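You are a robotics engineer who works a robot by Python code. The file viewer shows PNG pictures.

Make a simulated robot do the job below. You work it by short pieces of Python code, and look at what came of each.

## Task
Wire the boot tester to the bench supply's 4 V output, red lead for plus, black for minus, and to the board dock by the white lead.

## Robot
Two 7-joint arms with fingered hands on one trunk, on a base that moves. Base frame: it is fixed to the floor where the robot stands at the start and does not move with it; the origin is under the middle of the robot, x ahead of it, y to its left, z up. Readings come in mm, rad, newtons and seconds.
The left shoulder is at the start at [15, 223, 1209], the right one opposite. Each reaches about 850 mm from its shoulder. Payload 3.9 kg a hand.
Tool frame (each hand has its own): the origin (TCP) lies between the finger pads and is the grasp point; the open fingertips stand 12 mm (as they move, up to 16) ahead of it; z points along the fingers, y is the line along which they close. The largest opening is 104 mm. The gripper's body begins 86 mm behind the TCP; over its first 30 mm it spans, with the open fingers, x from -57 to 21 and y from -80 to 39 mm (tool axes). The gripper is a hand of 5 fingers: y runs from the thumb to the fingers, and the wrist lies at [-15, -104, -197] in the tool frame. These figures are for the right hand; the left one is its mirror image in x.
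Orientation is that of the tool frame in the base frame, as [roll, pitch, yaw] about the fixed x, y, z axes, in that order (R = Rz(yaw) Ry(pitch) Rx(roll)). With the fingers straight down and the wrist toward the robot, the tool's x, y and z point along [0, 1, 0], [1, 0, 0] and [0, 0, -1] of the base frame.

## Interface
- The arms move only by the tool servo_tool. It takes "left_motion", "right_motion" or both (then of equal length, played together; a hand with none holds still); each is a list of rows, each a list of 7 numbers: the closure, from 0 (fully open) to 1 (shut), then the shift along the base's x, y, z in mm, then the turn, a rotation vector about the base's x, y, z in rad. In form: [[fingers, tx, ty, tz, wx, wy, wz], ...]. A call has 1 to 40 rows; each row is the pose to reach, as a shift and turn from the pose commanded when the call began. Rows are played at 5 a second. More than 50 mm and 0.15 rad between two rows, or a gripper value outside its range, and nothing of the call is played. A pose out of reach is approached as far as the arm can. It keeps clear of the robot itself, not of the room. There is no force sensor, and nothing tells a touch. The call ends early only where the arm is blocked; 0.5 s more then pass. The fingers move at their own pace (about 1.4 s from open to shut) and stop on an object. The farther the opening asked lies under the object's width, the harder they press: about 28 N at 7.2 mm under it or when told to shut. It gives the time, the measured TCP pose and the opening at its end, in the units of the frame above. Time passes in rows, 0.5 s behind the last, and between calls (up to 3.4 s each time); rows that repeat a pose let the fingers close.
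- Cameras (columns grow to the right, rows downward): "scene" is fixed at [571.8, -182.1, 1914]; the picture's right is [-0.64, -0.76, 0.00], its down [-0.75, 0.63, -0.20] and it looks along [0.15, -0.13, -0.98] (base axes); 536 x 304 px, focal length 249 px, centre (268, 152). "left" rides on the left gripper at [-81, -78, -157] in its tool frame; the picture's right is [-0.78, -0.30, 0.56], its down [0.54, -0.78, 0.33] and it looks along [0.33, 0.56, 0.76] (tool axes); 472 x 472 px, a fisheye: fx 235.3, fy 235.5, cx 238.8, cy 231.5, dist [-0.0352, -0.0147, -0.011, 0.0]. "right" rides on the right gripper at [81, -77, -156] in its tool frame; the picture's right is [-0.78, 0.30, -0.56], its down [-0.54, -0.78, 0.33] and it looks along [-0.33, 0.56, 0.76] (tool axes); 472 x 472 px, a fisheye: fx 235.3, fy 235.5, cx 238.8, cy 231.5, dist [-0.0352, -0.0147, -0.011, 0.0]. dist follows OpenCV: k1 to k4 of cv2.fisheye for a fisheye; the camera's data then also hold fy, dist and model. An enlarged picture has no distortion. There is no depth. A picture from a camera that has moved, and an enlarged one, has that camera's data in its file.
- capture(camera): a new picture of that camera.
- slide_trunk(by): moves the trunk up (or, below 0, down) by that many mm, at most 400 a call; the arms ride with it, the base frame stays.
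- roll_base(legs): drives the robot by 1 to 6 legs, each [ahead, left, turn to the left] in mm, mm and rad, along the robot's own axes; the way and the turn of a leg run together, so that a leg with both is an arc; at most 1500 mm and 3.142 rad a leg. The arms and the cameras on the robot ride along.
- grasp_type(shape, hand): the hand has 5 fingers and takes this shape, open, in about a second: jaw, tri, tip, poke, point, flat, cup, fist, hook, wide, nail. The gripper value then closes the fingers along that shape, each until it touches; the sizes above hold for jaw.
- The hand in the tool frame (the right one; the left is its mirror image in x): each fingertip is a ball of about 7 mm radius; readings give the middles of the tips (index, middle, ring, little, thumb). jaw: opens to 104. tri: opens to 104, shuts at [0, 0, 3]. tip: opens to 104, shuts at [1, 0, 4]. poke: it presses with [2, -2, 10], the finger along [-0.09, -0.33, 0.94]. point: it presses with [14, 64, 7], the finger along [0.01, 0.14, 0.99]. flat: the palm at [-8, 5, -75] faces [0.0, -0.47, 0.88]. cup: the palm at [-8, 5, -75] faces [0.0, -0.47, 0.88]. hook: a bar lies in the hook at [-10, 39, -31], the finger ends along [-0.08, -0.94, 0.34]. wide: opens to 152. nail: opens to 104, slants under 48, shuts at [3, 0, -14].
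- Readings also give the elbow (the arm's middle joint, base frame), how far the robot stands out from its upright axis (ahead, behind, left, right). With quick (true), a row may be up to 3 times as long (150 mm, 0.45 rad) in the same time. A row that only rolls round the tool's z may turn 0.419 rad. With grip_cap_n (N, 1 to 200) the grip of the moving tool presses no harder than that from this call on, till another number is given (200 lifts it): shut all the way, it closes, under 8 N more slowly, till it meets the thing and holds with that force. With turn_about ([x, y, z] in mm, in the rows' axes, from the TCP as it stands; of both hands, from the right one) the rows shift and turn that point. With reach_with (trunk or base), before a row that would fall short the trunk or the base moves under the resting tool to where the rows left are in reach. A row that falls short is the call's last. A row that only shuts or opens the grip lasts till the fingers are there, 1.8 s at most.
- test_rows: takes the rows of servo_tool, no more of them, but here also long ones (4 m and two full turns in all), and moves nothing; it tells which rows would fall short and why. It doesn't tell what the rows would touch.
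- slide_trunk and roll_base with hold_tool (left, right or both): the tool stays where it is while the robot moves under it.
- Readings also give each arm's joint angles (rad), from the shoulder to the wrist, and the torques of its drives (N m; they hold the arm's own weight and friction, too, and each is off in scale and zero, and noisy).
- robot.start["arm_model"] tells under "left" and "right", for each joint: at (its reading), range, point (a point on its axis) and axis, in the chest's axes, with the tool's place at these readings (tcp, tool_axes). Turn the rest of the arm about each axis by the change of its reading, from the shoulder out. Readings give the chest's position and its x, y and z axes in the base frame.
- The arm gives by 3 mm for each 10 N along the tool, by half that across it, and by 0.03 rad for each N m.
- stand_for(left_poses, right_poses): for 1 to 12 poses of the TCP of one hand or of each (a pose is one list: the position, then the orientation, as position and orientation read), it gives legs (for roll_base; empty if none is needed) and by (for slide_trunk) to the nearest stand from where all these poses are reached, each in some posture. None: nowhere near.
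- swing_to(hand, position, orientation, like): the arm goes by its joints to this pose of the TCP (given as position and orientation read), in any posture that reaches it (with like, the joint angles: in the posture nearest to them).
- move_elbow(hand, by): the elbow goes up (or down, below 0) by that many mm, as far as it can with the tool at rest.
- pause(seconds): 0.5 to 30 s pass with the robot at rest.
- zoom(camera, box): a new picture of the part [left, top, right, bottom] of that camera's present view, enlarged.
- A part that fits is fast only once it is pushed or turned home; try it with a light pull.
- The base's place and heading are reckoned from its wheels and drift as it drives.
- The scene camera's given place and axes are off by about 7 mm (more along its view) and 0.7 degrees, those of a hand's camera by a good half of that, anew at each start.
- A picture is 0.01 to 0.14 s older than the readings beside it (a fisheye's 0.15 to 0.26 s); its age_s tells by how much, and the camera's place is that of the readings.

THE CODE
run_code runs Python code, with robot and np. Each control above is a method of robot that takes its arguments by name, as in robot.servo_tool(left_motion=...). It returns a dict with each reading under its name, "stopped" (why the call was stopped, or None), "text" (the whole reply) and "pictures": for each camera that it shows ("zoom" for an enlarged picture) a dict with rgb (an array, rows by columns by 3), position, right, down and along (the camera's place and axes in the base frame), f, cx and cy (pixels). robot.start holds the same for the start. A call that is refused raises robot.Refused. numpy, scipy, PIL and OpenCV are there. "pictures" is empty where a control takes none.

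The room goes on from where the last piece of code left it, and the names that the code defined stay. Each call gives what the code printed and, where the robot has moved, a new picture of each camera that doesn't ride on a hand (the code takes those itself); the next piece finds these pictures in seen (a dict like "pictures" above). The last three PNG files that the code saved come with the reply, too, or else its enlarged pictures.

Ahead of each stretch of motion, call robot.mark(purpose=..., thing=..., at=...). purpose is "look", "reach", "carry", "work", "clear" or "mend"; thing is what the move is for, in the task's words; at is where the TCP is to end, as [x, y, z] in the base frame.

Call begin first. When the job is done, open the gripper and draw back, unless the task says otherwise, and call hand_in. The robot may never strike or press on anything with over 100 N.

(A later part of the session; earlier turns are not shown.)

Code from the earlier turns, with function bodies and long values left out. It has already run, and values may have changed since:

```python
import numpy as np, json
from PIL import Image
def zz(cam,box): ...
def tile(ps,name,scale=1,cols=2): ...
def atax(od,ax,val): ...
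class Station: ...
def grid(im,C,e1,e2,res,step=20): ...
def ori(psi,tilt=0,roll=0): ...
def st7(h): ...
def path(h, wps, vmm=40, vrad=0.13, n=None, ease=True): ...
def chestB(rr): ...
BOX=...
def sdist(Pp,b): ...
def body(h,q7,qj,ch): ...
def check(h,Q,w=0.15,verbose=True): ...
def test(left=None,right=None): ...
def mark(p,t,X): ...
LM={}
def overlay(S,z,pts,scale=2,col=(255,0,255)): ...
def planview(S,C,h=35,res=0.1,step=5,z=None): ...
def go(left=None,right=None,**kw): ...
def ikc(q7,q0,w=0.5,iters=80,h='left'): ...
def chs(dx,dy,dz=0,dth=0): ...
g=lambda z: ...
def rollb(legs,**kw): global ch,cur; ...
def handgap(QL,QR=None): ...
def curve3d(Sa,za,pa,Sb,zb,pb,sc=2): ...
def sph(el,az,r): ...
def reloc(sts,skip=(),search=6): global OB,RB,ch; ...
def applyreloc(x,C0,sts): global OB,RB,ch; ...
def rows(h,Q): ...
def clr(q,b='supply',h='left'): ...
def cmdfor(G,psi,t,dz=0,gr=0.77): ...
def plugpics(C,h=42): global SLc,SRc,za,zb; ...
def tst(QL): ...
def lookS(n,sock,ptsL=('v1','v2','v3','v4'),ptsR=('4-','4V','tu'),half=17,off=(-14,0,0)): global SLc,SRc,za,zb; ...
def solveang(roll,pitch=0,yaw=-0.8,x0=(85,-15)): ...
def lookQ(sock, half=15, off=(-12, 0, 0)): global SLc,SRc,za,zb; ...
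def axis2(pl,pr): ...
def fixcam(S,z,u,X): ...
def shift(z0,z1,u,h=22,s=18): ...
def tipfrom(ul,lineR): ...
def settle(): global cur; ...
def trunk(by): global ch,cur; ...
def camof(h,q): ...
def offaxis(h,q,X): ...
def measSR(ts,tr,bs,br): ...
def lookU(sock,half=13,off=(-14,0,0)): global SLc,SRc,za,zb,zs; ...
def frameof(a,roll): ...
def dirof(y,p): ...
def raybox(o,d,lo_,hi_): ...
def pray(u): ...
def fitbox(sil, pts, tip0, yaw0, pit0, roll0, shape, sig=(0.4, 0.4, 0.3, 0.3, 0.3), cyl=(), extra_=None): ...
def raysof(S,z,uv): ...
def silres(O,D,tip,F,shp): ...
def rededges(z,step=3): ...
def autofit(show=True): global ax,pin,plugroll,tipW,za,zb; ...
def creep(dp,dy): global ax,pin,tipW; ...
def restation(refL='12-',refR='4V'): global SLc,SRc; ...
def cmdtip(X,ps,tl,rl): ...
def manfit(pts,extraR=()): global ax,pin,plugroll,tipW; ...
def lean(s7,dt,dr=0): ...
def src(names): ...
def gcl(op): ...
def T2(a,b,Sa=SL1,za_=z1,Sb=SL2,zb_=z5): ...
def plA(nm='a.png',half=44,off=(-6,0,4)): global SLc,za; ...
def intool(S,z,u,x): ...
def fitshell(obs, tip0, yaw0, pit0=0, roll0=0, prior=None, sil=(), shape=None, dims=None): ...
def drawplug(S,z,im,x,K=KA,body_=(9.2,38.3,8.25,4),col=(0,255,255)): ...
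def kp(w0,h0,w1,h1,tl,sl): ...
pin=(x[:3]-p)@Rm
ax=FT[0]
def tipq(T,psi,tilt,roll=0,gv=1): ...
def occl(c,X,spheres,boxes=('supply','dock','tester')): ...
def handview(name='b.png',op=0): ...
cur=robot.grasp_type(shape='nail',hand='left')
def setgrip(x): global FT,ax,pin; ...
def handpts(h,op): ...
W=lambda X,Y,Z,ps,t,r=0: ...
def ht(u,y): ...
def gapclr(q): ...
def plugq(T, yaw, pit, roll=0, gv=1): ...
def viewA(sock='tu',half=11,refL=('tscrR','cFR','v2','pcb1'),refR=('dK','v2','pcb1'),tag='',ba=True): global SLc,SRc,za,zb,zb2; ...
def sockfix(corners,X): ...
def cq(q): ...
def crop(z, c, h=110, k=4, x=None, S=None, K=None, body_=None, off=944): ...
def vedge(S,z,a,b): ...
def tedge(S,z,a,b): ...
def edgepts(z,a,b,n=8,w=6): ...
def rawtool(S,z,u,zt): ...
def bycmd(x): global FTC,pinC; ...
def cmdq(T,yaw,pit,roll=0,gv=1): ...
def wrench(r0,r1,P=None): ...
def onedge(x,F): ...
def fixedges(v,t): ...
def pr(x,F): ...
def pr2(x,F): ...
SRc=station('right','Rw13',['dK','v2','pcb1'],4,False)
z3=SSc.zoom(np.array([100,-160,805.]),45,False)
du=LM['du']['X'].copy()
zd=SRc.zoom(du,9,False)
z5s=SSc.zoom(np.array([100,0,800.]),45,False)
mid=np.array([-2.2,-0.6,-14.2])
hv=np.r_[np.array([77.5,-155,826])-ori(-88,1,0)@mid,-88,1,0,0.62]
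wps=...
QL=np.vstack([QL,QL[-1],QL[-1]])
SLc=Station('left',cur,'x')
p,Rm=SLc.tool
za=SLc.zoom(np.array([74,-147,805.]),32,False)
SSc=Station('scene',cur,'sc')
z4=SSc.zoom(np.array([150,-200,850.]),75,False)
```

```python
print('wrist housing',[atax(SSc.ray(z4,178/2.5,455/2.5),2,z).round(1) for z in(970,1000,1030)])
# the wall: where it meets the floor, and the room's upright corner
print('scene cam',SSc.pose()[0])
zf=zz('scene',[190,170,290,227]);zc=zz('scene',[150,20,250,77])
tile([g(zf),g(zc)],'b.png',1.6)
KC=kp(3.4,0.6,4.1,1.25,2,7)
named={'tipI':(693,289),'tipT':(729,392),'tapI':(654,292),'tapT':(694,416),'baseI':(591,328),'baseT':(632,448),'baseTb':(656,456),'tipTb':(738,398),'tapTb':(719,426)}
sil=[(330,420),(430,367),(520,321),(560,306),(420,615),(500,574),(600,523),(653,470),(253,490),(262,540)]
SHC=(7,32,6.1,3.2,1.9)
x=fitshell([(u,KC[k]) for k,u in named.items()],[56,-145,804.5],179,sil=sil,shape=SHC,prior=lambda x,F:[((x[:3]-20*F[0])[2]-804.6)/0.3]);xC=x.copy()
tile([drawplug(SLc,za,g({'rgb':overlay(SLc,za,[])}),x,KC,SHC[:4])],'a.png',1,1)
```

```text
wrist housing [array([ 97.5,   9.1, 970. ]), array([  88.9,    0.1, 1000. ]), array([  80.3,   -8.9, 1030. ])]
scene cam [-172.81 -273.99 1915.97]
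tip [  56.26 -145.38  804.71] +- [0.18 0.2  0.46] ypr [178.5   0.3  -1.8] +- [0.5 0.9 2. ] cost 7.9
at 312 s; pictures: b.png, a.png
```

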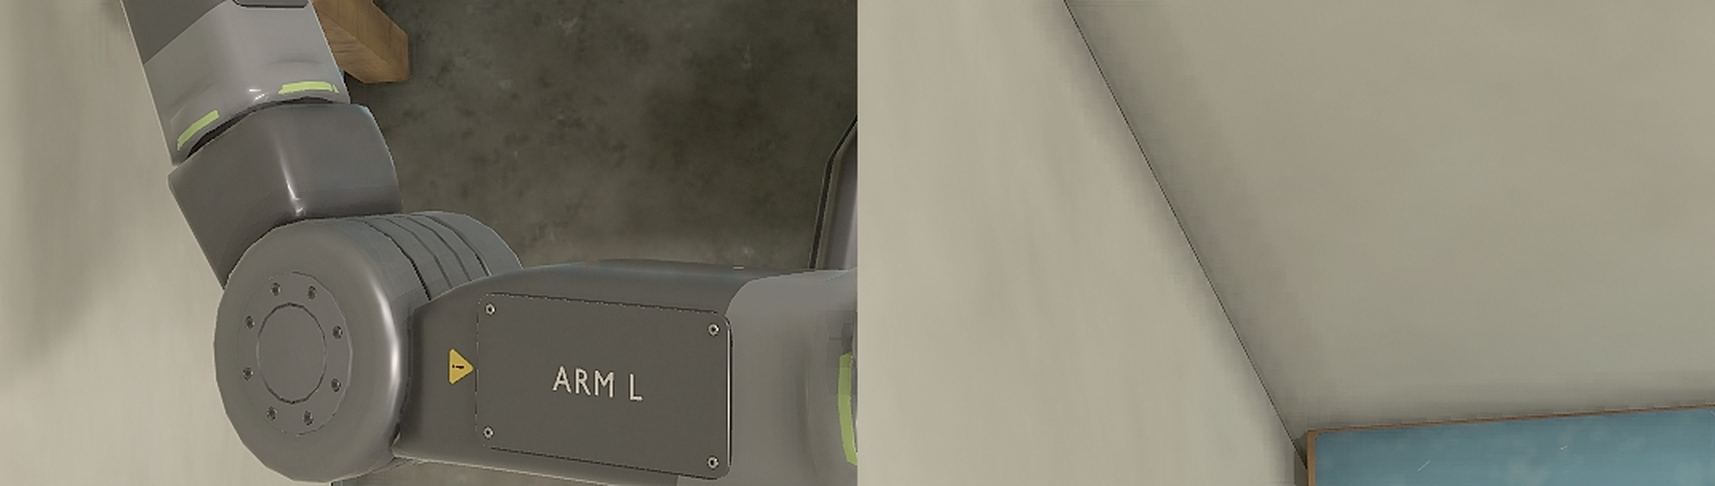

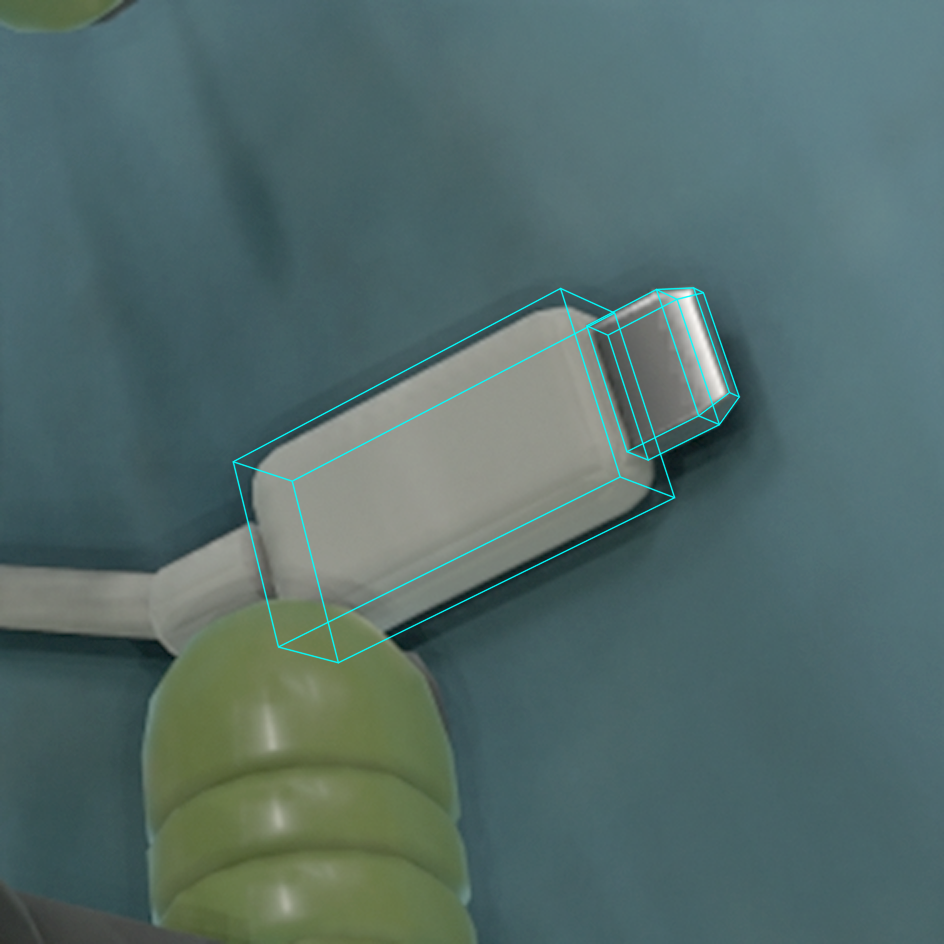

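```python
s0=st7('left');tx=78.9+2.6-0.7
a=np.r_[tx,-155.0,801,-88,1,-0.5,0.62];b=np.r_[tx,-155.0,794,-88,0.5,-0.7,0.62];c=np.r_[tx,-155.0,791.8,-88,0.5,-0.7,0.62];d=np.r_[c[:6],1]
mark('reach','white lead USB-C plug',c)
go(left=np.array([a,b,c,c,d,d,d,d]),grip_cap_n=6)
SLc=Station('left',cur,'x');p,Rm=SLc.tool
za=SLc.zoom(p+Rm@[-8,0,-12],39,False);print(SLc.tips[[0,4]],[(p+Rm@SLc.tips[i]).round(1) for i in(0,4)])
tile([g({'rgb':overlay(SLc,za,[])}),g({'rgb':planview(SLc,np.array([75,-153,807.5]),28,0.06,5,za)})],'a.png',1)
```

```text
left at [  80.23 -154.2   792.4 ] ang [-87.94   0.29  -0.44] err [-0.57  0.8   0.6 ] open 16.1 q [ 0.29  0.9  -0.27  1.06  1.58 -1.57 -1.98] elb [-176. -167. 1071.]
right at [ 340.08 -641.51  889.7 ] ang [ 72.42  -7.92 -29.71] err [ 0.08  0.49 -2.3 ] open 103.9 q [ 0.41  0.21 -0.27  1.39 -1.91  0.96  1.97] elb [ -17. -918.  979.]
t 314.1 stopped None chest [-233.67 -653.35 1267.  ] tipsL [[-3.9, 12.2, -14.9], [-3.5, -17.0, -15.0]]
tau [11.58, 11.46, 3.84, 1.08, 0.96, -0.53, -0.08]
[[ -3.9  12.2 -14.9]
 [ -3.5 -17.  -15. ]] [array([  76.7, -166.4,  807.4]), array([  76. , -137.2,  807.3])]
at 314 s; pictures: scene, a.png
```

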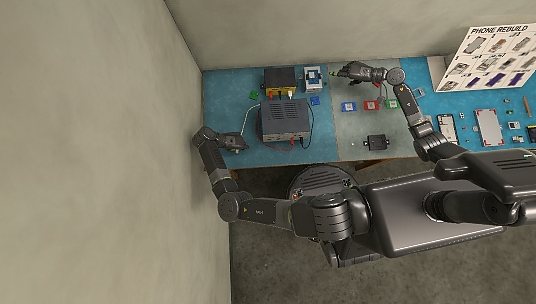

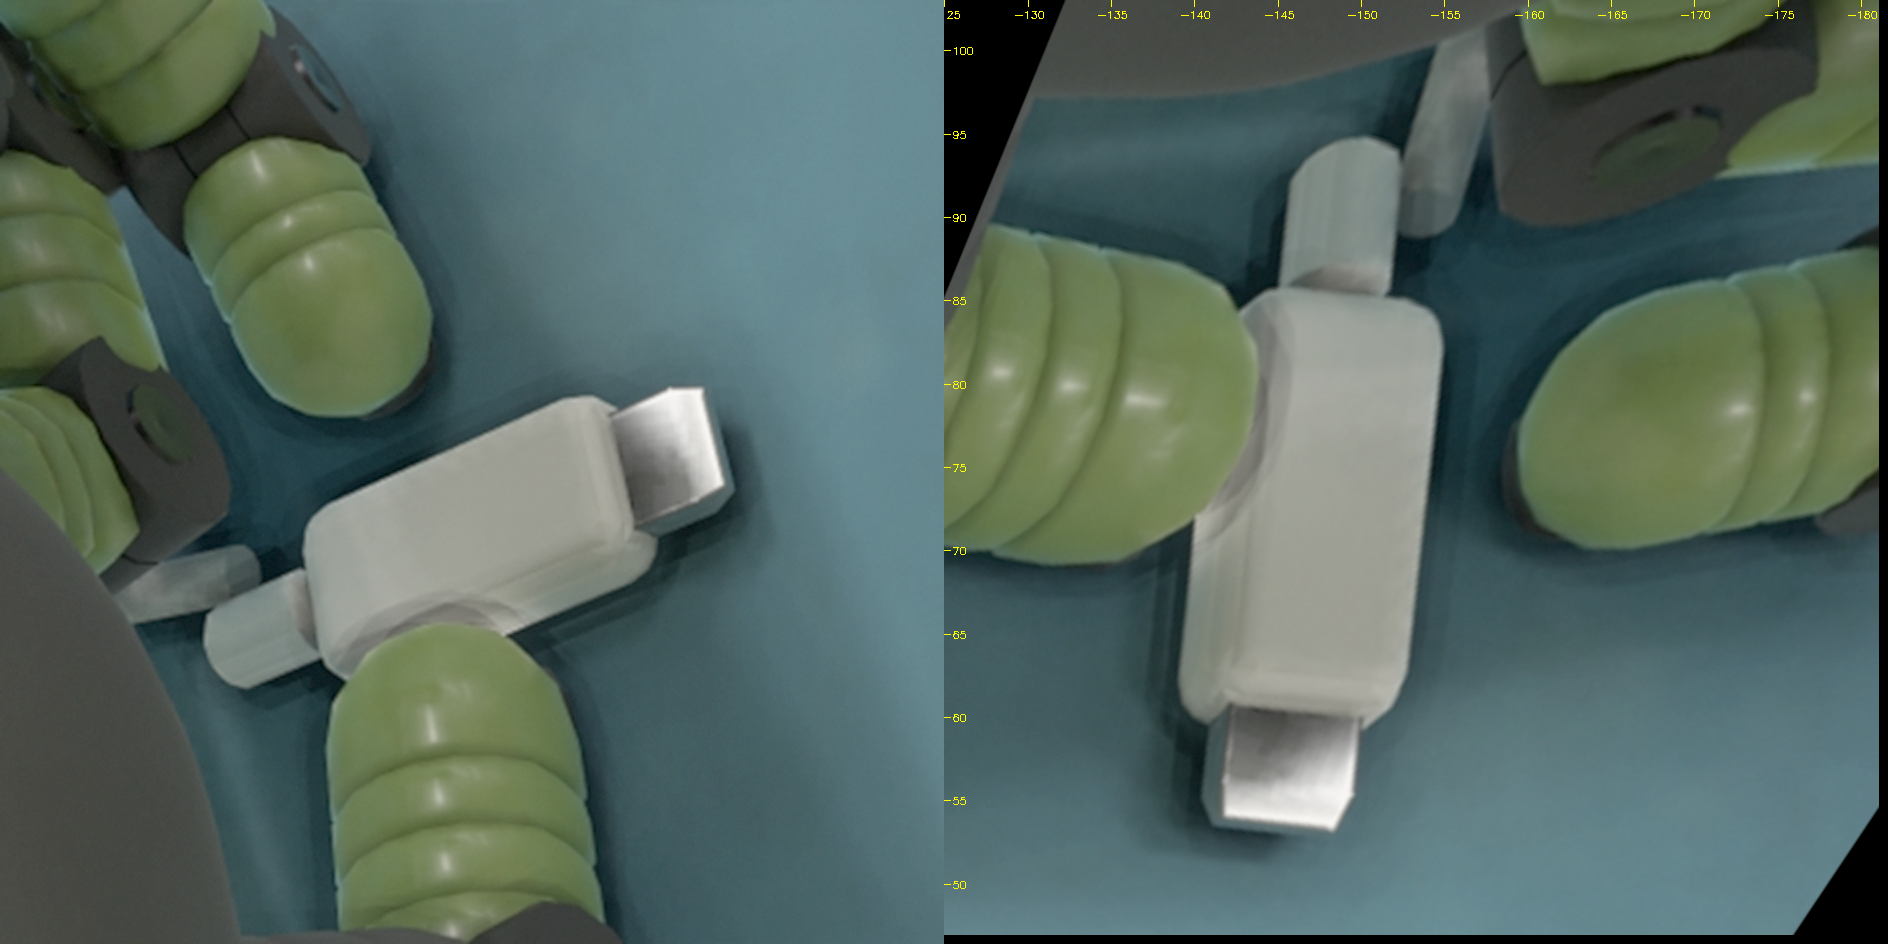

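```python
settle()
SLc=Station('left',cur,'x');p,Rm=SLc.tool
za=SLc.zoom(p+Rm@[-8,0,-12],39,False);print(SLc.tips[[0,4]],[(p+Rm@SLc.tips[i]).round(1) for i in(0,4)],cur['t'])
tile([g({'rgb':overlay(SLc,za,[])}),g({'rgb':planview(SLc,np.array([75,-153,807.5]),28,0.06,5,za)})],'a.png',1)
```

```text
settled [  81.24 -155.07  793.  ] [ 0.44 -0.07  1.2 ] 9.8 [[-4.4, 11.3, -14.1], [-2.2, -14.3, -14.0]] [10.91, 12.76, 3.95, 0.42, 0.57, -0.39, -0.09]
[[ -4.4  11.3 -14.1]
 [ -2.2 -14.3 -14. ]] [array([  77.2, -166.4,  807.2]), array([  78.5, -140.7,  806.9])] 314.9
at 315 s; pictures: scene, a.png
```

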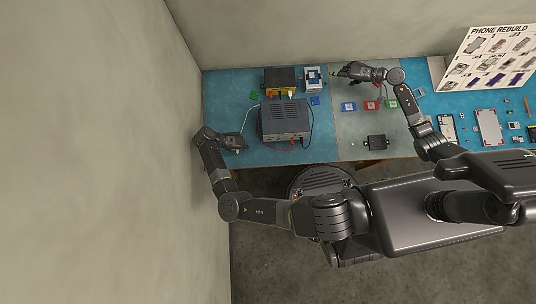

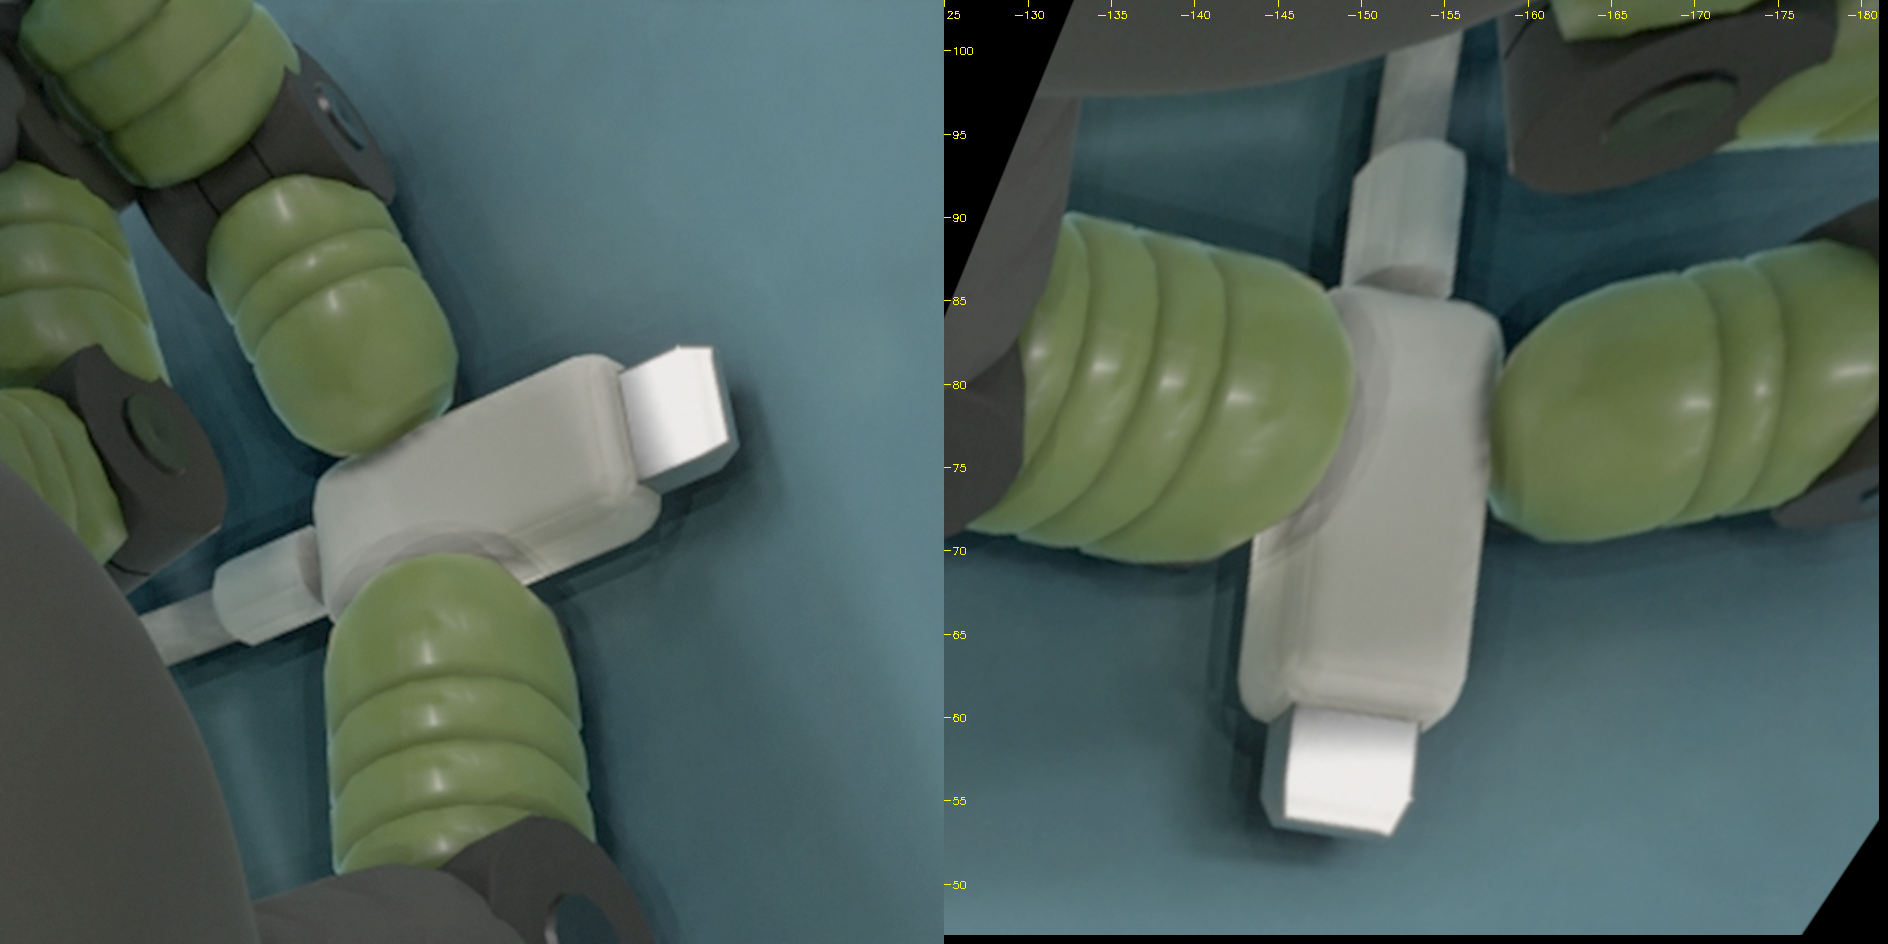

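```python
s0=st7('left');z0_=za;S0_=SLc
QL=np.array([np.r_[s0[0]+dx,s0[1]-dx*0.5,s0[2]+dz,s0[3:]] for dx,dz in((0,6),(0.7,14),(2,22),(2.5,25),(2.5,25),(2.5,25))])
mark('carry','white lead USB-C plug',QL[-1])
go(left=QL,grip_cap_n=9)
SLc=Station('left',cur,'x');p,Rm=SLc.tool
za=SLc.zoom(p+Rm@[-8,0,-12],39,False);print(SLc.tips[[0,4]],shift(z0_,za,(670,410)),shift(z0_,za,(300,570)))
tile([g({'rgb':overlay(S0_,z0_,[])}),g({'rgb':overlay(SLc,za,[])})],'a.png',1)
```

```text
left at [  83.39 -157.46  817.3 ] ang [-87.94   0.29  -0.55] err [ 0.09 -1.21  0.5 ] open 7.3 q [ 0.27  0.93 -0.25  1.14  1.6  -1.6  -1.92] elb [-182. -164. 1079.]
right at [ 340.14 -641.59  889.7 ] ang [ 72.2   -7.93 -29.76] err [ 0.14  0.41 -2.3 ] open 103.9 q [ 0.41  0.21 -0.27  1.39 -1.91  0.96  1.97] elb [ -17. -918.  979.]
t 316.4 stopped None chest [-233.59 -653.29 1267.  ] tipsL [[-3.0, 10.1, -13.1], [-3.0, -13.3, -15.0]]
tau [12.08, 12.39, 4.31, 0.92, 0.95, -0.42, -0.16]
[[ -3.   10.1 -13.1]
 [ -3.  -13.3 -15. ]] (array([-4.,  4.]), 0.98) (array([ 2., 20.]), 0.69)
at 316 s; pictures: scene, a.png
```

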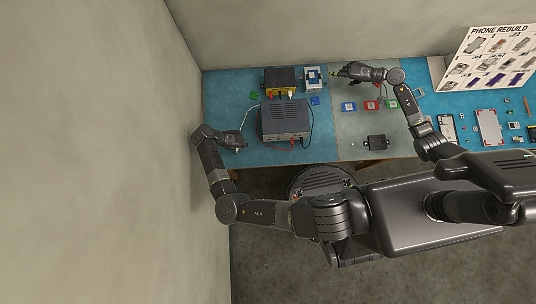

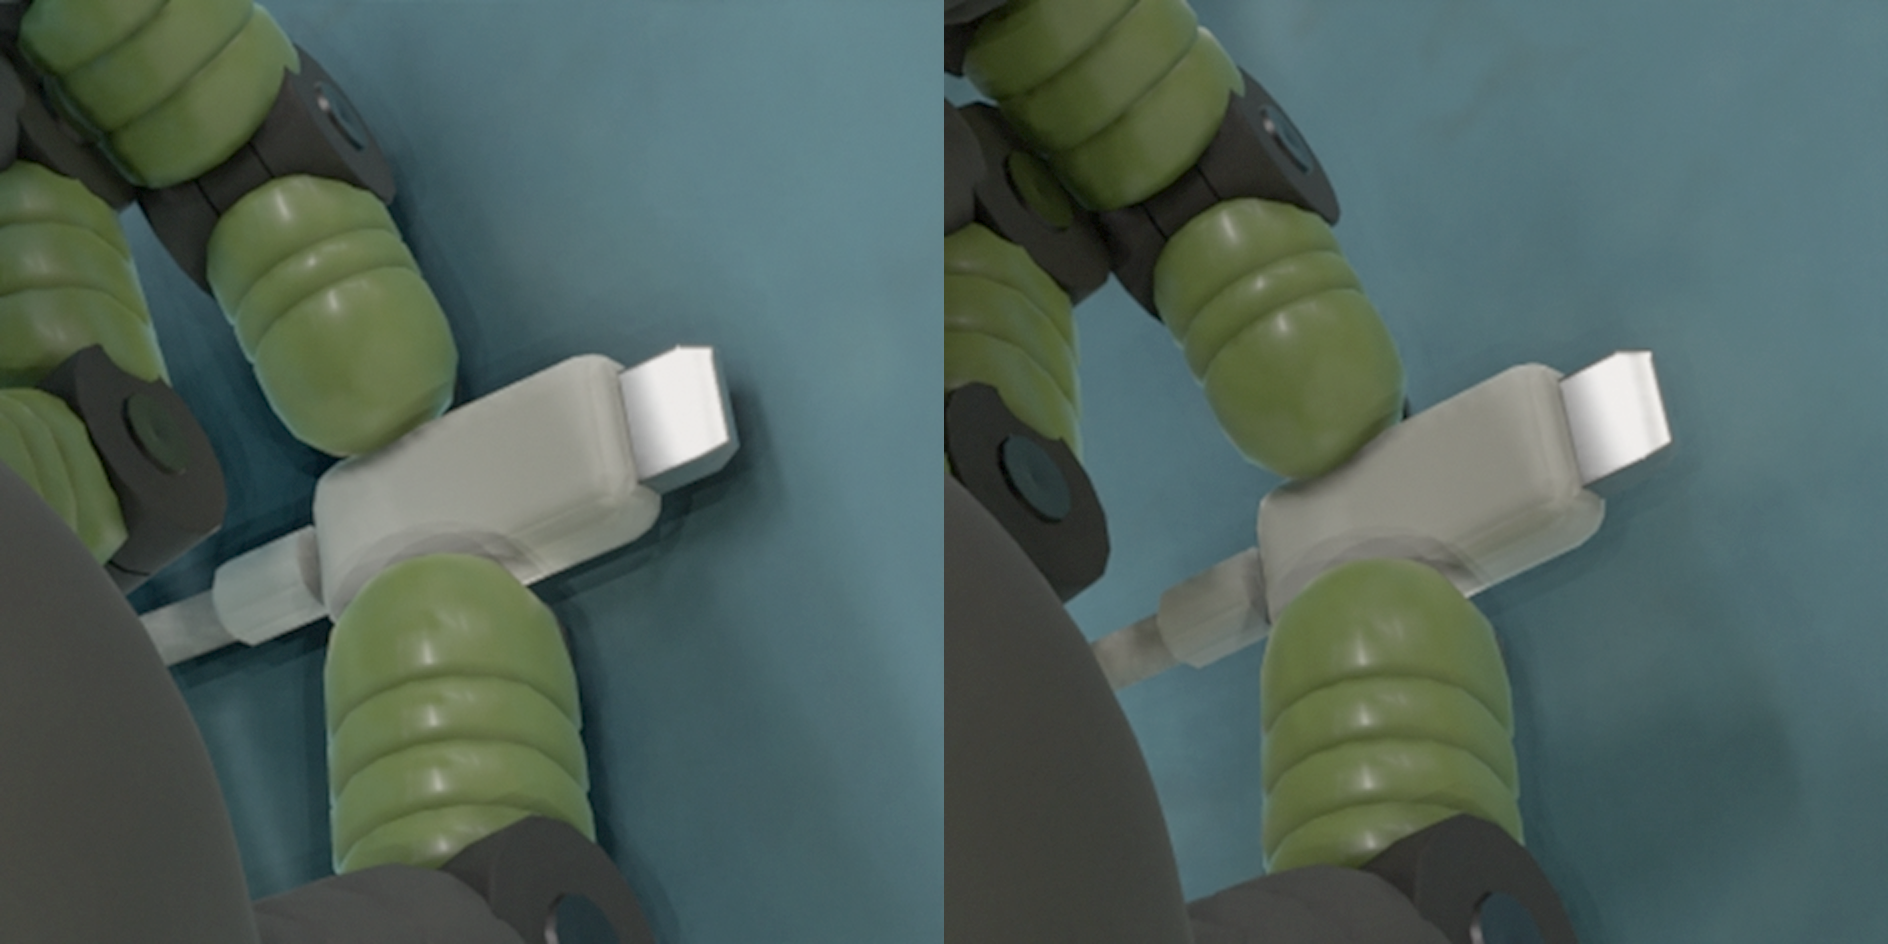

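```python
named={'tipI':(707,352),'tipT':(727,440),'tapI':(674,352),'tapT':(695,458),'baseI':(615,382),'baseT':(638,485)}
sil=[(500,403),(560,373),(590,364),(350,481),(314,510),(322,560),(560,578),(620,547),(661,515)]
x=fitshell([(u,KC[k]) for k,u in named.items()]+[((232,628),(-40,0,0))],[58,-152,829],176,sil=sil,shape=SHC);setgrip(x)
tile([drawplug(SLc,za,g({'rgb':overlay(SLc,za,[])}),x,KC,SHC[:4])],'a.png',1,1)
ch=chestB(cur);pp=np.array([-3,-1.5,-12.5]);Aend=np.array([268,-405,852.])
wps=[W(110,-152,880,-80,-10),W(185,-150,985,-55,-28,-5),W(240,-235,1085,-22,-35,-18),W(258,-400,1135,5,-35,-25),W(240,-570,1090,28,-28,-15),W(195,-665,990,48,-15,-5),W(165,-630,895,66,-5,0),W(225,-555,862,84,-2,0),W(282,-529,848,90,0,0)]
QL=path('left',wps,vmm=42,vrad=0.14);Qg=QL.copy();Qg[:,6]=0.9
qj=np.array(cur['left_joint angles'])
for q in Qg:
    qj,e,el=ikc(q,qj,w=0.3,iters=25);Rm=ori(*q[3:6]);re=q[:3]+Rm@(pin-40*ax)
    print(q[:6].round(),'dist',round(np.linalg.norm(re-Aend)),qj,e,el,clr(q),clr(q,'lwall')[:3],clr(q,'back')[:3])
print(len(QL),tst(QL))
```

```text
tip [  57.79 -153.69  825.94] +- [0.83 1.04 1.98] ypr [176.9  -2.6  -8.2] +- [0.6 1.3 1.9] cost 11.5
pin [-25.4   -4.6   -8.82] pinch pt [ 1.47 -2.17 -9.89] gamma -2.3 yaw off -5.2 roll off 8.7
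[  90. -155.  830.  -86.   -2.   -0.] dist 300 [ 0.4   1.02 -0.5   1.12  1.75 -1.53 -1.85] 0.0 [-169. -144. 1107.]  70 mPIP     8 333
[ 104. -154.  856.  -82.   -8.   -0.] dist 295 [ 0.59  1.04 -0.69  1.06  1.82 -1.56 -1.73] 0.0 [-146. -139. 1127.]  73 iPIP     4 308
[ 123. -153.  885.  -76.  -13.   -0.] dist 290 [ 0.77  1.02 -0.84  0.97  1.88 -1.62 -1.6 ] 0.0 [-120. -140. 1143.]  74 iPIP    -2 283
[ 141. -153.  912.  -71.  -19.   -1.] dist 289 [ 0.91  0.98 -0.94  0.83  1.94 -1.69 -1.5 ] 0.0 [ -93. -145. 1155.]  79 iPIP   -13 261
[ 160. -154.  938.  -64.  -23.   -3.] dist 290 [ 1.02  0.92 -0.98  0.68  1.97 -1.75 -1.42] 0.0 [ -68. -155. 1165.]  91 iPIP   -26 246
[ 178. -154.  963.  -58.  -27.   -4.] dist 295 [ 1.09  0.87 -0.96  0.54  1.97 -1.81 -1.34] 0.0 [ -48. -164. 1173.] 108 iDIP   -39 229
[ 194. -157.  989.  -50.  -30.   -6.] dist 301 [ 1.11  0.86 -0.88  0.53  1.98 -1.8  -1.21] 0.0 [ -47. -163. 1178.] 123 iDIP   -46 217
[ 209. -170. 1013.  -43.  -32.   -9.] dist 301 [ 1.04  0.91 -0.75  0.67  2.02 -1.73 -1.03] 0.0 [ -64. -155. 1171.] 134 iDIP   -42 209
[ 222. -190. 1036.  -36.  -33.  -12.] dist 297 [ 0.91  0.94 -0.57  0.87  2.03 -1.62 -0.84] 0.0 [ -87. -148. 1156.] 143 itip   -26 201
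[ 234. -215. 1056.  -29.  -35.  -15.] dist 291 [ 0.74  0.95 -0.36  1.09  2.   -1.48 -0.65] 0.0 [-109. -147. 1135.] 151 tIP     -1 195
[ 243. -243. 1075.  -22.  -35.  -18.] dist 287 [ 0.59  0.94 -0.18  1.33  1.91 -1.32 -0.45] 0.0 [-130. -151. 1113.] 153 tIP     32 193
[ 251. -278. 1093.  -14.  -35.  -21.] dist 281 [ 0.46  0.91 -0.08  1.56  1.78 -1.16 -0.24] 0.0 [-146. -157. 1095.] 161 tIP     79 190
[ 258. -316. 1108.   -8.  -35.  -23.] dist 277 [ 0.4   0.9  -0.08  1.76  1.61 -1.    0.  ] 0.0 [-155. -161. 1086.] 173 tIP    130 187
[ 262. -356. 1119.   -2.  -35.  -24.] dist 275 [ 0.4   0.91 -0.15  1.93  1.36 -0.87  0.3 ] 0.0 [-157. -160. 1085.] 184 tIP    184 186
[ 265. -396. 1125.    4.  -35.  -25.] dist 274 [ 0.43  0.88 -0.26  2.08  1.02 -0.86  0.66] 0.0 [-146. -167. 1080.] 189 tIP    242 187
[ 264. -438. 1122.   10.  -35.  -24.] dist 271 [ 0.48  0.77 -0.37  2.2   0.68 -1.    0.95] 0.0 [-123. -188. 1063.] 187 tIP    302 191
[ 260. -478. 1114.   15.  -33.  -22.] dist 269 [ 0.56  0.66 -0.52  2.26  0.42 -1.2   1.15] 0.0 [ -92. -217. 1050.] 180 tIP    361 196
[ 255. -517. 1101.   20.  -31.  -19.] dist 269 [ 0.64  0.53 -0.69  2.28  0.22 -1.42  1.3 ] 0.0 [ -58. -250. 1044.] 178 tIP    420 202
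[ 249. -555. 1086.   25.  -29.  -16.] dist 273 [ 0.69  0.37 -0.83  2.24  0.05 -1.64  1.39] 0.0 [ -29. -296. 1036.] 175 lPIP   479 208
[ 240. -591. 1067.   31.  -26.  -13.] dist 280 [ 0.64  0.16 -0.88  2.16 -0.16 -1.81  1.37] 0.0 [ -24. -365. 1012.] 166 lPIP   522 217
[ 228. -622. 1043.   36.  -23.  -11.] dist 287 [ 0.46 -0.1  -0.82  2.06 -0.47 -1.84  1.21] 0.0 [ -62. -455.  982.] 161 lPIP   558 228
[ 214. -649. 1014.   41.  -19.   -8.] dist 294 [ 0.34 -0.27 -0.82  1.94 -0.69 -1.83  1.18] 0.0 [ -95. -513.  977.] 159 lPIP   589 242
[ 198. -663.  981.   47.  -15.   -5.] dist 294 [ 0.28 -0.34 -0.84  1.82 -0.8  -1.87  1.27] 0.0 [-112. -538.  979.] 155 lPIP   607 258
[ 183. -658.  944.   54.  -11.   -3.] dist 282 [ 0.22 -0.37 -0.81  1.74 -0.86 -1.9   1.34] 0.2 [-127. -548.  978.] 138 lPIP   606 273
[ 170. -644.  908.   60.   -8.   -1.] dist 266 [ 0.18 -0.37 -0.77  1.67 -0.87 -1.92  1.42] 1.3 [-139. -549.  974.] 119 lPIP   596 283
[ 164. -625.  879.   67.   -5.    0.] dist 248 [ 0.17 -0.37 -0.71  1.61 -0.88 -1.93  1.51] 1.3 [-142. -549.  973.] 102 rPIP   580 266
[ 182. -595.  864.   75.   -3.    0.] dist 214 [ 0.22 -0.37 -0.62  1.52 -0.86 -1.94  1.58] 0.0 [-124. -543.  977.]  73 mPIP   551 231
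[ 208. -565.  854.   81.   -3.    0.] dist 176 [ 0.33 -0.35 -0.53  1.4  -0.8  -1.95  1.66] 0.0 [ -95. -532.  984.]  44 mPIP   522 190
[ 241. -542.  844.   87.   -1.    0.] dist 143 [ 0.46 -0.32 -0.48  1.22 -0.7  -1.94  1.76] 0.0 [ -56. -518.  999.]  22 mPIP   500 145
[ 267. -531.  838.   89.   -0.    0.] dist 128 [ 0.59 -0.29 -0.49  1.04 -0.58 -1.92  1.85] 0.0 [ -24. -506. 1018.]  12 mPIP   489 113
[ 279. -528.  836.   90.   -0.    0.] dist 124 [ 0.65 -0.27 -0.53  0.96 -0.48 -1.91  1.91] 0.0 [  -8. -498. 1029.]  15 mPIP   486  99
31 every row is in reach
at 316 s; pictures: scene, a.png
```

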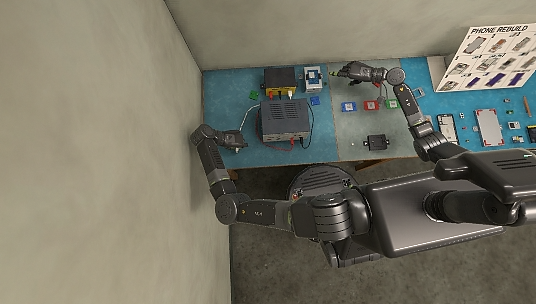

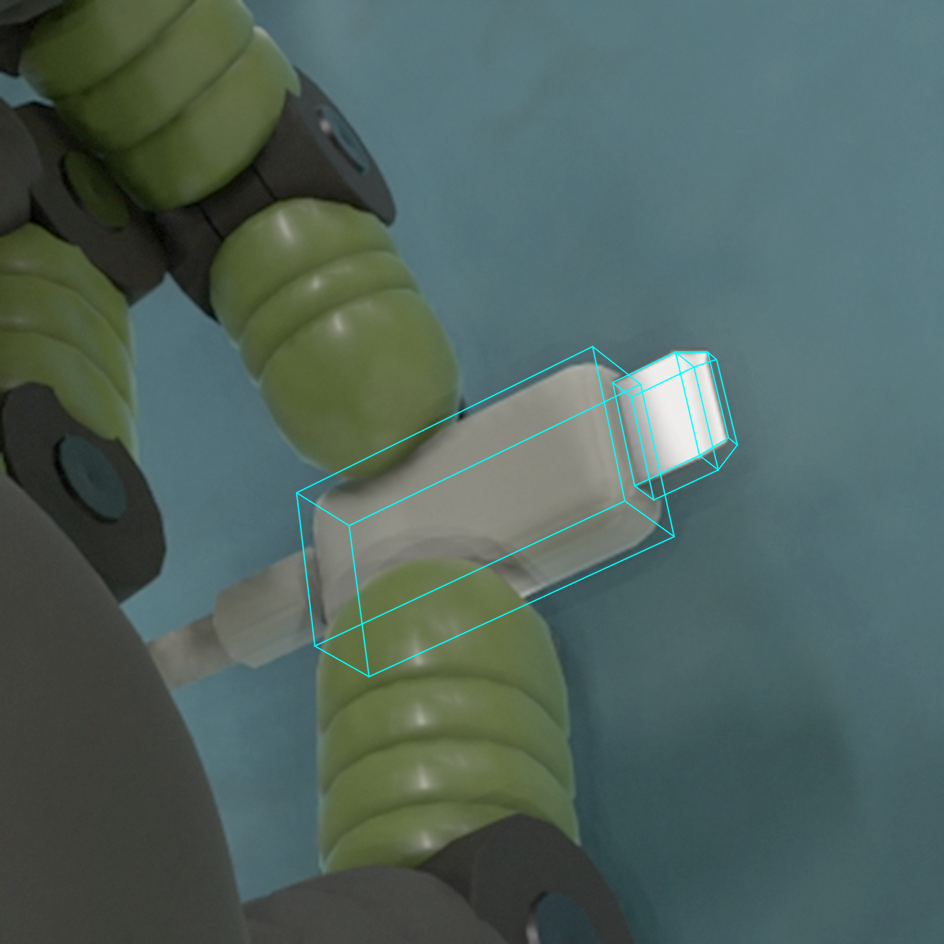

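```python
du=LM['du']['X'].copy()
wps=[W(103,-175,878,-80,-7),W(165,-222,972,-55,-20),W(232,-280,1072,-25,-33),W(262,-400,1122,2,-35,-5),W(245,-535,1085,26,-28,-5),W(208,-598,988,50,-14),W(208,-578,897,74,-5,-3),W(250,-540,862,90,-2,-6)]
QL=path('left',wps,vmm=42,vrad=0.14);Qg=QL.copy();Qg[:,6]=0.9
qj=np.array(cur['left_joint angles']);o=[]
for q in Qg:
    qj,e,el=ikc(q,qj,w=0.3,iters=25);re=q[:3]+ori(*q[3:6])@(pin-40*ax);o.append((round(np.linalg.norm(re-Aend)),float(e),int(clr(q)[:3]),int(clr(q,'lwall')[:3])))
print(o,qj,len(QL),tst(QL))
qd=plugq(du+[7,0,0],-0.8,0,0,0.9);print(qd,ikc(qd,qj,w=0.3),clr(qd,'dock'),clr(qd))
PLs=[body('left',q,None,None) for q in list(Qg[-12::2])+[qd]];PL=np.vstack([a[0] for a in PLs]);rL=np.concatenate([a[1] for a in PLs])
qr0=np.array(cur['right_joint angles']);res=[]
for X in(340,370,400,430):
  for Y in(-700,-730,-760):
    for Z in(860,890,920):
      for psi in(65,80,95,110):
        for roll in(-15,-30,-45):
          for tilt in(-30,-15,0):
            q=np.array([X,Y,Z,psi,tilt,roll,0.]);c=camof('right',q)
            v=c-du;az=np.degrees(np.arctan2(-v[1],-v[0]));el=np.degrees(np.arcsin(v[2]/np.linalg.norm(v)))
            if not 80<az<86:continue
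            oa=offaxis('right',q,du)[0]
            if oa>44:continue
            Pr,rr_,nm=body('right',q,None,None)
            if (Pr[:,2]-rr_).min()<832:continue
            k=list(range(18))
            oc=min(occl(c,du,[(Pr[k],rr_[k])],())-4,occl(c,du-[45,0,0],[(Pr[k],rr_[k])],())-4)
            if oc<3:continue
            gap=(np.linalg.norm(PL[:,None]-Pr[None],axis=2)-rL[:,None]-rr_[None]).min()
            if gap<45 or min((sdist(Pr,BOX[b])-rr_).min() for b in('dock','back'))<35:continue
            res.append((round(np.linalg.norm(v)),round(az),round(el),oa,round(oc),round(gap),q[:6].tolist()))
res.sort(key=lambda r:r[0]+3*r[2])
for r in res[:10]:print(r,ikc(r[-1]+[0],qr0,w=0.1,h='right'))
```

```text
[(294, 0.0, 63, 15), (278, 0.0, 52, 25), (263, 0.0, 39, 34), (252, 0.0, 35, 41), (243, 0.0, 42, 47), (239, 0.0, 56, 53), (239, 0.0, 77, 58), (242, 0.0, 99, 64), (248, 0.0, 122, 74), (252, 0.0, 142, 93), (254, 0.0, 160, 126), (257, 0.0, 177, 168), (259, 0.0, 187, 218), (257, 0.0, 186, 275), (254, 0.0, 179, 335), (253, 0.0, 170, 396), (253, 0.0, 157, 456), (250, 0.0, 141, 492), (246, 0.0, 124, 518), (241, 0.0, 108, 536), (229, 0.0, 92, 542), (214, 0.0, 76, 543), (200, 0.0, 63, 540), (187, 0.0, 54, 532), (166, 0.0, 40, 518), (147, 0.0, 27, 505), (139, 0.0, 21, 499)] [ 1.15 -0.02 -1.73  1.11  0.88 -1.92  2.66] 27 every row is in reach
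[ 306.03 -523.52  832.46   94.43   -3.07   -8.48    0.9 ] (array([ 1.01, -0.24, -1.33,  0.53,  0.36, -1.82,  2.35]), np.float64(0.0), array([  56., -491., 1105.]))   4 tIP     26 rPIP  
(340, 84, 16, np.float64(19.0), 43, 58, [400.0, -700.0, 860.0, 110.0, -30.0, -15.0]) (array([ 0.82,  0.34, -0.64,  0.78, -1.41,  1.14,  1.06]), np.float64(0.0), array([  81., -938., 1066.]))
(327, 83, 23, np.float64(23.0), 55, 55, [400.0, -700.0, 860.0, 95.0, -15.0, -15.0]) (array([ 0.86,  0.34, -0.71,  0.78, -1.49,  1.1 ,  1.45]), np.float64(0.0), array([  90., -934., 1076.]))
(369, 85, 14, np.float64(20.0), 43, 74, [400.0, -730.0, 860.0, 110.0, -30.0, -15.0]) (array([ 0.81,  0.39, -0.62,  0.77, -1.39,  1.18,  1.02]), np.float64(0.0), array([  78., -952., 1067.]))
(385, 82, 9, np.float64(18.0), 52, 52, [370.0, -730.0, 890.0, 110.0, -30.0, -45.0]) (array([ 0.81,  0.32, -0.42,  0.44, -1.05,  1.5 ,  0.85]), np.float64(0.0), array([  81., -935., 1064.]))
(355, 83, 21, np.float64(24.0), 55, 72, [400.0, -730.0, 860.0, 95.0, -15.0, -15.0]) (array([ 0.85,  0.38, -0.68,  0.78, -1.47,  1.14,  1.41]), np.float64(0.0), array([  86., -949., 1076.]))
(379, 85, 13, np.float64(23.0), 60, 54, [400.0, -730.0, 890.0, 95.0, -15.0, -45.0]) (array([ 1.  ,  0.24, -0.37,  0.09, -1.18,  1.51,  0.91]), np.float64(7.4), array([ 118., -904., 1111.]))
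(341, 85, 27, np.float64(15.0), 37, 48, [370.0, -700.0, 860.0, 95.0, 0.0, -15.0]) (array([ 0.98,  0.28, -0.79,  0.56, -1.41,  1.31,  1.5 ]), np.float64(0.0), array([ 111., -911., 1101.]))
(383, 80, 13, np.float64(19.0), 53, 55, [370.0, -730.0, 890.0, 95.0, -15.0, -45.0]) (array([ 0.74,  0.36, -0.42,  0.62, -1.08,  1.37,  1.13]), np.float64(0.0), array([  65., -948., 1051.]))
(376, 84, 16, np.float64(24.0), 60, 55, [400.0, -730.0, 890.0, 80.0, 0.0, -45.0]) (array([ 0.99,  0.24, -0.3 ,  0.11, -1.24,  1.44,  1.12]), np.float64(1.7), array([ 116., -906., 1108.]))
(382, 86, 14, np.float64(19.0), 55, 59, [400.0, -730.0, 890.0, 110.0, -30.0, -30.0]) (array([ 0.86,  0.34, -0.51,  0.55, -1.22,  1.35,  0.92]), np.float64(0.0), array([  91., -938., 1078.]))
at 316 s; pictures: scene
```

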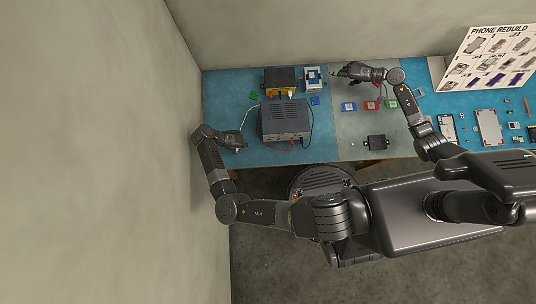

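```python
wps=[W(103,-175,878,-80,-7),W(165,-222,972,-55,-20),W(232,-280,1072,-25,-33),W(262,-400,1122,2,-35,-5),W(245,-535,1085,26,-28,-5),W(208,-598,988,50,-14),W(208,-578,897,74,-5,-3),W(250,-540,862,90,-2,-6)]
QL=path('left',wps,vmm=42,vrad=0.14);QL=np.r_[QL,QL[-1:],QL[-1:]]
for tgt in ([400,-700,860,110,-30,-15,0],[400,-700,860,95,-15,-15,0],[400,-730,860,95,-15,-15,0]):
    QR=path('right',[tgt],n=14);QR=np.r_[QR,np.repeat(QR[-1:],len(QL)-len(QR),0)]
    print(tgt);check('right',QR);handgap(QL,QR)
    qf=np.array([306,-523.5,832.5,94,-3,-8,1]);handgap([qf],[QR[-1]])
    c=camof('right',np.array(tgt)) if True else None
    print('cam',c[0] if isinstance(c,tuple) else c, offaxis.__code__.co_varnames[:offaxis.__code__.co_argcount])
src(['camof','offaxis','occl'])
check('left',QL)
print(BOX)
```

```text
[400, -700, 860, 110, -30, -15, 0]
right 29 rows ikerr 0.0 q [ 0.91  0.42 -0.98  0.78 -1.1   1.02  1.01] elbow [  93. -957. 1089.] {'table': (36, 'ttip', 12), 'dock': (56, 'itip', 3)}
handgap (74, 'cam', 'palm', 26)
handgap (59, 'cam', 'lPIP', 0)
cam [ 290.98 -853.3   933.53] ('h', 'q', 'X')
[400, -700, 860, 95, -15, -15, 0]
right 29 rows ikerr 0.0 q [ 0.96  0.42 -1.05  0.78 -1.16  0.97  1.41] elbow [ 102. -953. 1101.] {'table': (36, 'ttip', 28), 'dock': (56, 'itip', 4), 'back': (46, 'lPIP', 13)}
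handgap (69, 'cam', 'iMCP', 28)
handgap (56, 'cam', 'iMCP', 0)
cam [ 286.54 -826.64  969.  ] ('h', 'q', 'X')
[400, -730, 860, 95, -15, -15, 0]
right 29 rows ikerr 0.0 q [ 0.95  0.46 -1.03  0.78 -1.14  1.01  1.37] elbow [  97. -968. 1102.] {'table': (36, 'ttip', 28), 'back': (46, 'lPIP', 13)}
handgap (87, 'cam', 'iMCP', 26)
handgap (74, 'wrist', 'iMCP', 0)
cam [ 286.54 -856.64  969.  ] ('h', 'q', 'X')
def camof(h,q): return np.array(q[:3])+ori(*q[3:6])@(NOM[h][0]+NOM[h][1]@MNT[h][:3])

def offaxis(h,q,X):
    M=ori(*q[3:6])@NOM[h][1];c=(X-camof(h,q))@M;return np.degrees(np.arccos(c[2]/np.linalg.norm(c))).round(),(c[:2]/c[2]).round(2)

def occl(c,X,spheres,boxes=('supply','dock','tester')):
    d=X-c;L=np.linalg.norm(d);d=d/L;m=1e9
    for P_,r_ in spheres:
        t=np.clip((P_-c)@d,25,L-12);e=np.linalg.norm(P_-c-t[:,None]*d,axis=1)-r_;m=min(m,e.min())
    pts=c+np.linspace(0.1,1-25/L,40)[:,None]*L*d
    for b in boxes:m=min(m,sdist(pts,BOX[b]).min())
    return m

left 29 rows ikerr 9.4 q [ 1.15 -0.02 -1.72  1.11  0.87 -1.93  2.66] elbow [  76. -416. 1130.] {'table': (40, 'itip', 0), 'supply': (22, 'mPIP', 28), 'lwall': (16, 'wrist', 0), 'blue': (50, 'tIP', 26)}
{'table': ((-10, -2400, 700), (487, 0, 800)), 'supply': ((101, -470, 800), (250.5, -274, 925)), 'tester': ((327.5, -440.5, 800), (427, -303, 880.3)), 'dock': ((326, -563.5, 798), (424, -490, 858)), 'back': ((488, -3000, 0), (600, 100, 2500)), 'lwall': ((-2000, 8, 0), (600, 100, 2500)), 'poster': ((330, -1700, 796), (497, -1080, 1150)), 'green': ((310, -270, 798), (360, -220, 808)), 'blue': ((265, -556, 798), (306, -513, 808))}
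at 316 s; pictures: none, as the robot has not moved
```

```python
tgt=[400,-700,860,110,-30,-15,0]
QR=path('right',[[372,-680,885,90,-18,-23,0],tgt],n=14);QR=np.r_[QR,np.repeat(QR[-1:],len(QL)-len(QR),0)]
check('right',QR);handgap(QL,QR);test(QL,QR)
print(offaxis('right',np.array(tgt),LM['du']['X']))
print(QL.round(0))
```

```text
right 29 rows ikerr 0.0 q [ 0.91  0.42 -0.98  0.78 -1.1   1.02  1.01] elbow [  93. -957. 1089.] {'table': (36, 'ttip', 13)}
handgap (74, 'cam', 'palm', 26)
every row is in reach
left fingertips at the last pose, as now bent (base frame): [[764.0, -637.0, 864.0], [743.0, -642.0, 908.0], [728.0, -635.0, 913.0], [717.0, -628.0, 918.0], [750.0, -655.0, 863.0]]
right fingertips at the last pose, as now bent (base frame): [[797.0, -810.0, 871.0], [762.0, -873.0, 901.0], [769.0, -883.0, 914.0], [774.0, -890.0, 924.0], [766.0, -919.0, 841.0]]
(np.float64(19.0), array([-0.03, -0.34]))
[[  90. -163.  833.  -86.   -2.   -0.    1.]
 [ 103. -175.  862.  -81.   -6.   -0.    1.]
 [ 119. -188.  891.  -74.  -11.    0.    1.]
 [ 136. -201.  917.  -67.  -14.    0.    1.]
 [ 153. -214.  942.  -60.  -18.    0.    1.]
 [ 169. -228.  966.  -53.  -21.    0.    1.]
 [ 186. -240.  992.  -46.  -25.    0.    1.]
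 [ 203. -253. 1017.  -39.  -28.    0.    1.]
 [ 219. -267. 1041.  -32.  -31.    0.    1.]
 [ 233. -286. 1061.  -24.  -33.   -0.    1.]
 [ 245. -314. 1081.  -17.  -34.   -1.    1.]
 [ 256. -349. 1098.   -9.  -35.   -3.    1.]
 [ 264. -387. 1109.   -2.  -35.   -5.    1.]
 [ 264. -427. 1109.    6.  -35.   -5.    1.]
 [ 261. -467. 1101.   13.  -33.   -5.    1.]
 [ 255. -505. 1088.   19.  -31.   -5.    1.]
 [ 248. -538. 1072.   26.  -28.   -5.    1.]
 [ 237. -562. 1050.   33.  -24.   -4.    1.]
 [ 223. -582. 1022.   40.  -20.   -2.    1.]
 [ 212. -595.  992.   46.  -16.   -0.    1.]
 [ 209. -596.  963.   53.  -13.   -0.    1.]
 [ 208. -592.  933.   60.  -10.   -1.    1.]
 [ 207. -584.  905.   67.   -7.   -2.    1.]
 [ 207. -574.  882.   75.   -5.   -3.    1.]
 [ 221. -558.  864.   82.   -3.   -4.    1.]
 [ 239. -544.  853.   88.   -2.   -6.    1.]
 [ 247. -537.  850.   90.   -2.   -6.    1.]
 [ 247. -537.  850.   90.   -2.   -6.    1.]
 [ 247. -537.  850.   90.   -2.   -6.    1.]]
at 316 s; pictures: scene
```

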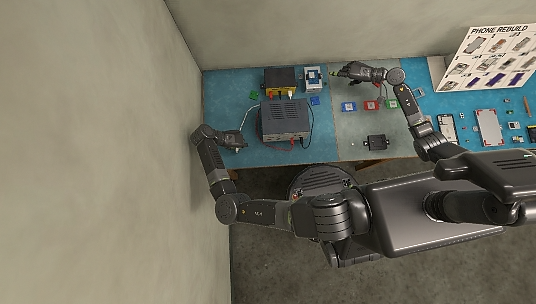

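```python
from PIL import Image
z=robot.zoom(camera='scene',box=[222,52,342,162])['pictures']['zoom']
r=robot.capture(camera='right')['pictures']['right'];l=robot.capture(camera='left')['pictures']['left']
Image.fromarray(z['rgb']).resize((900,825),Image.LANCZOS).save('a.png')
Image.fromarray(np.hstack([l['rgb'],r['rgb']])).resize((1888,944),Image.LANCZOS).save('b.png')
```

```text
at 316 s; pictures: a.png, b.png
```

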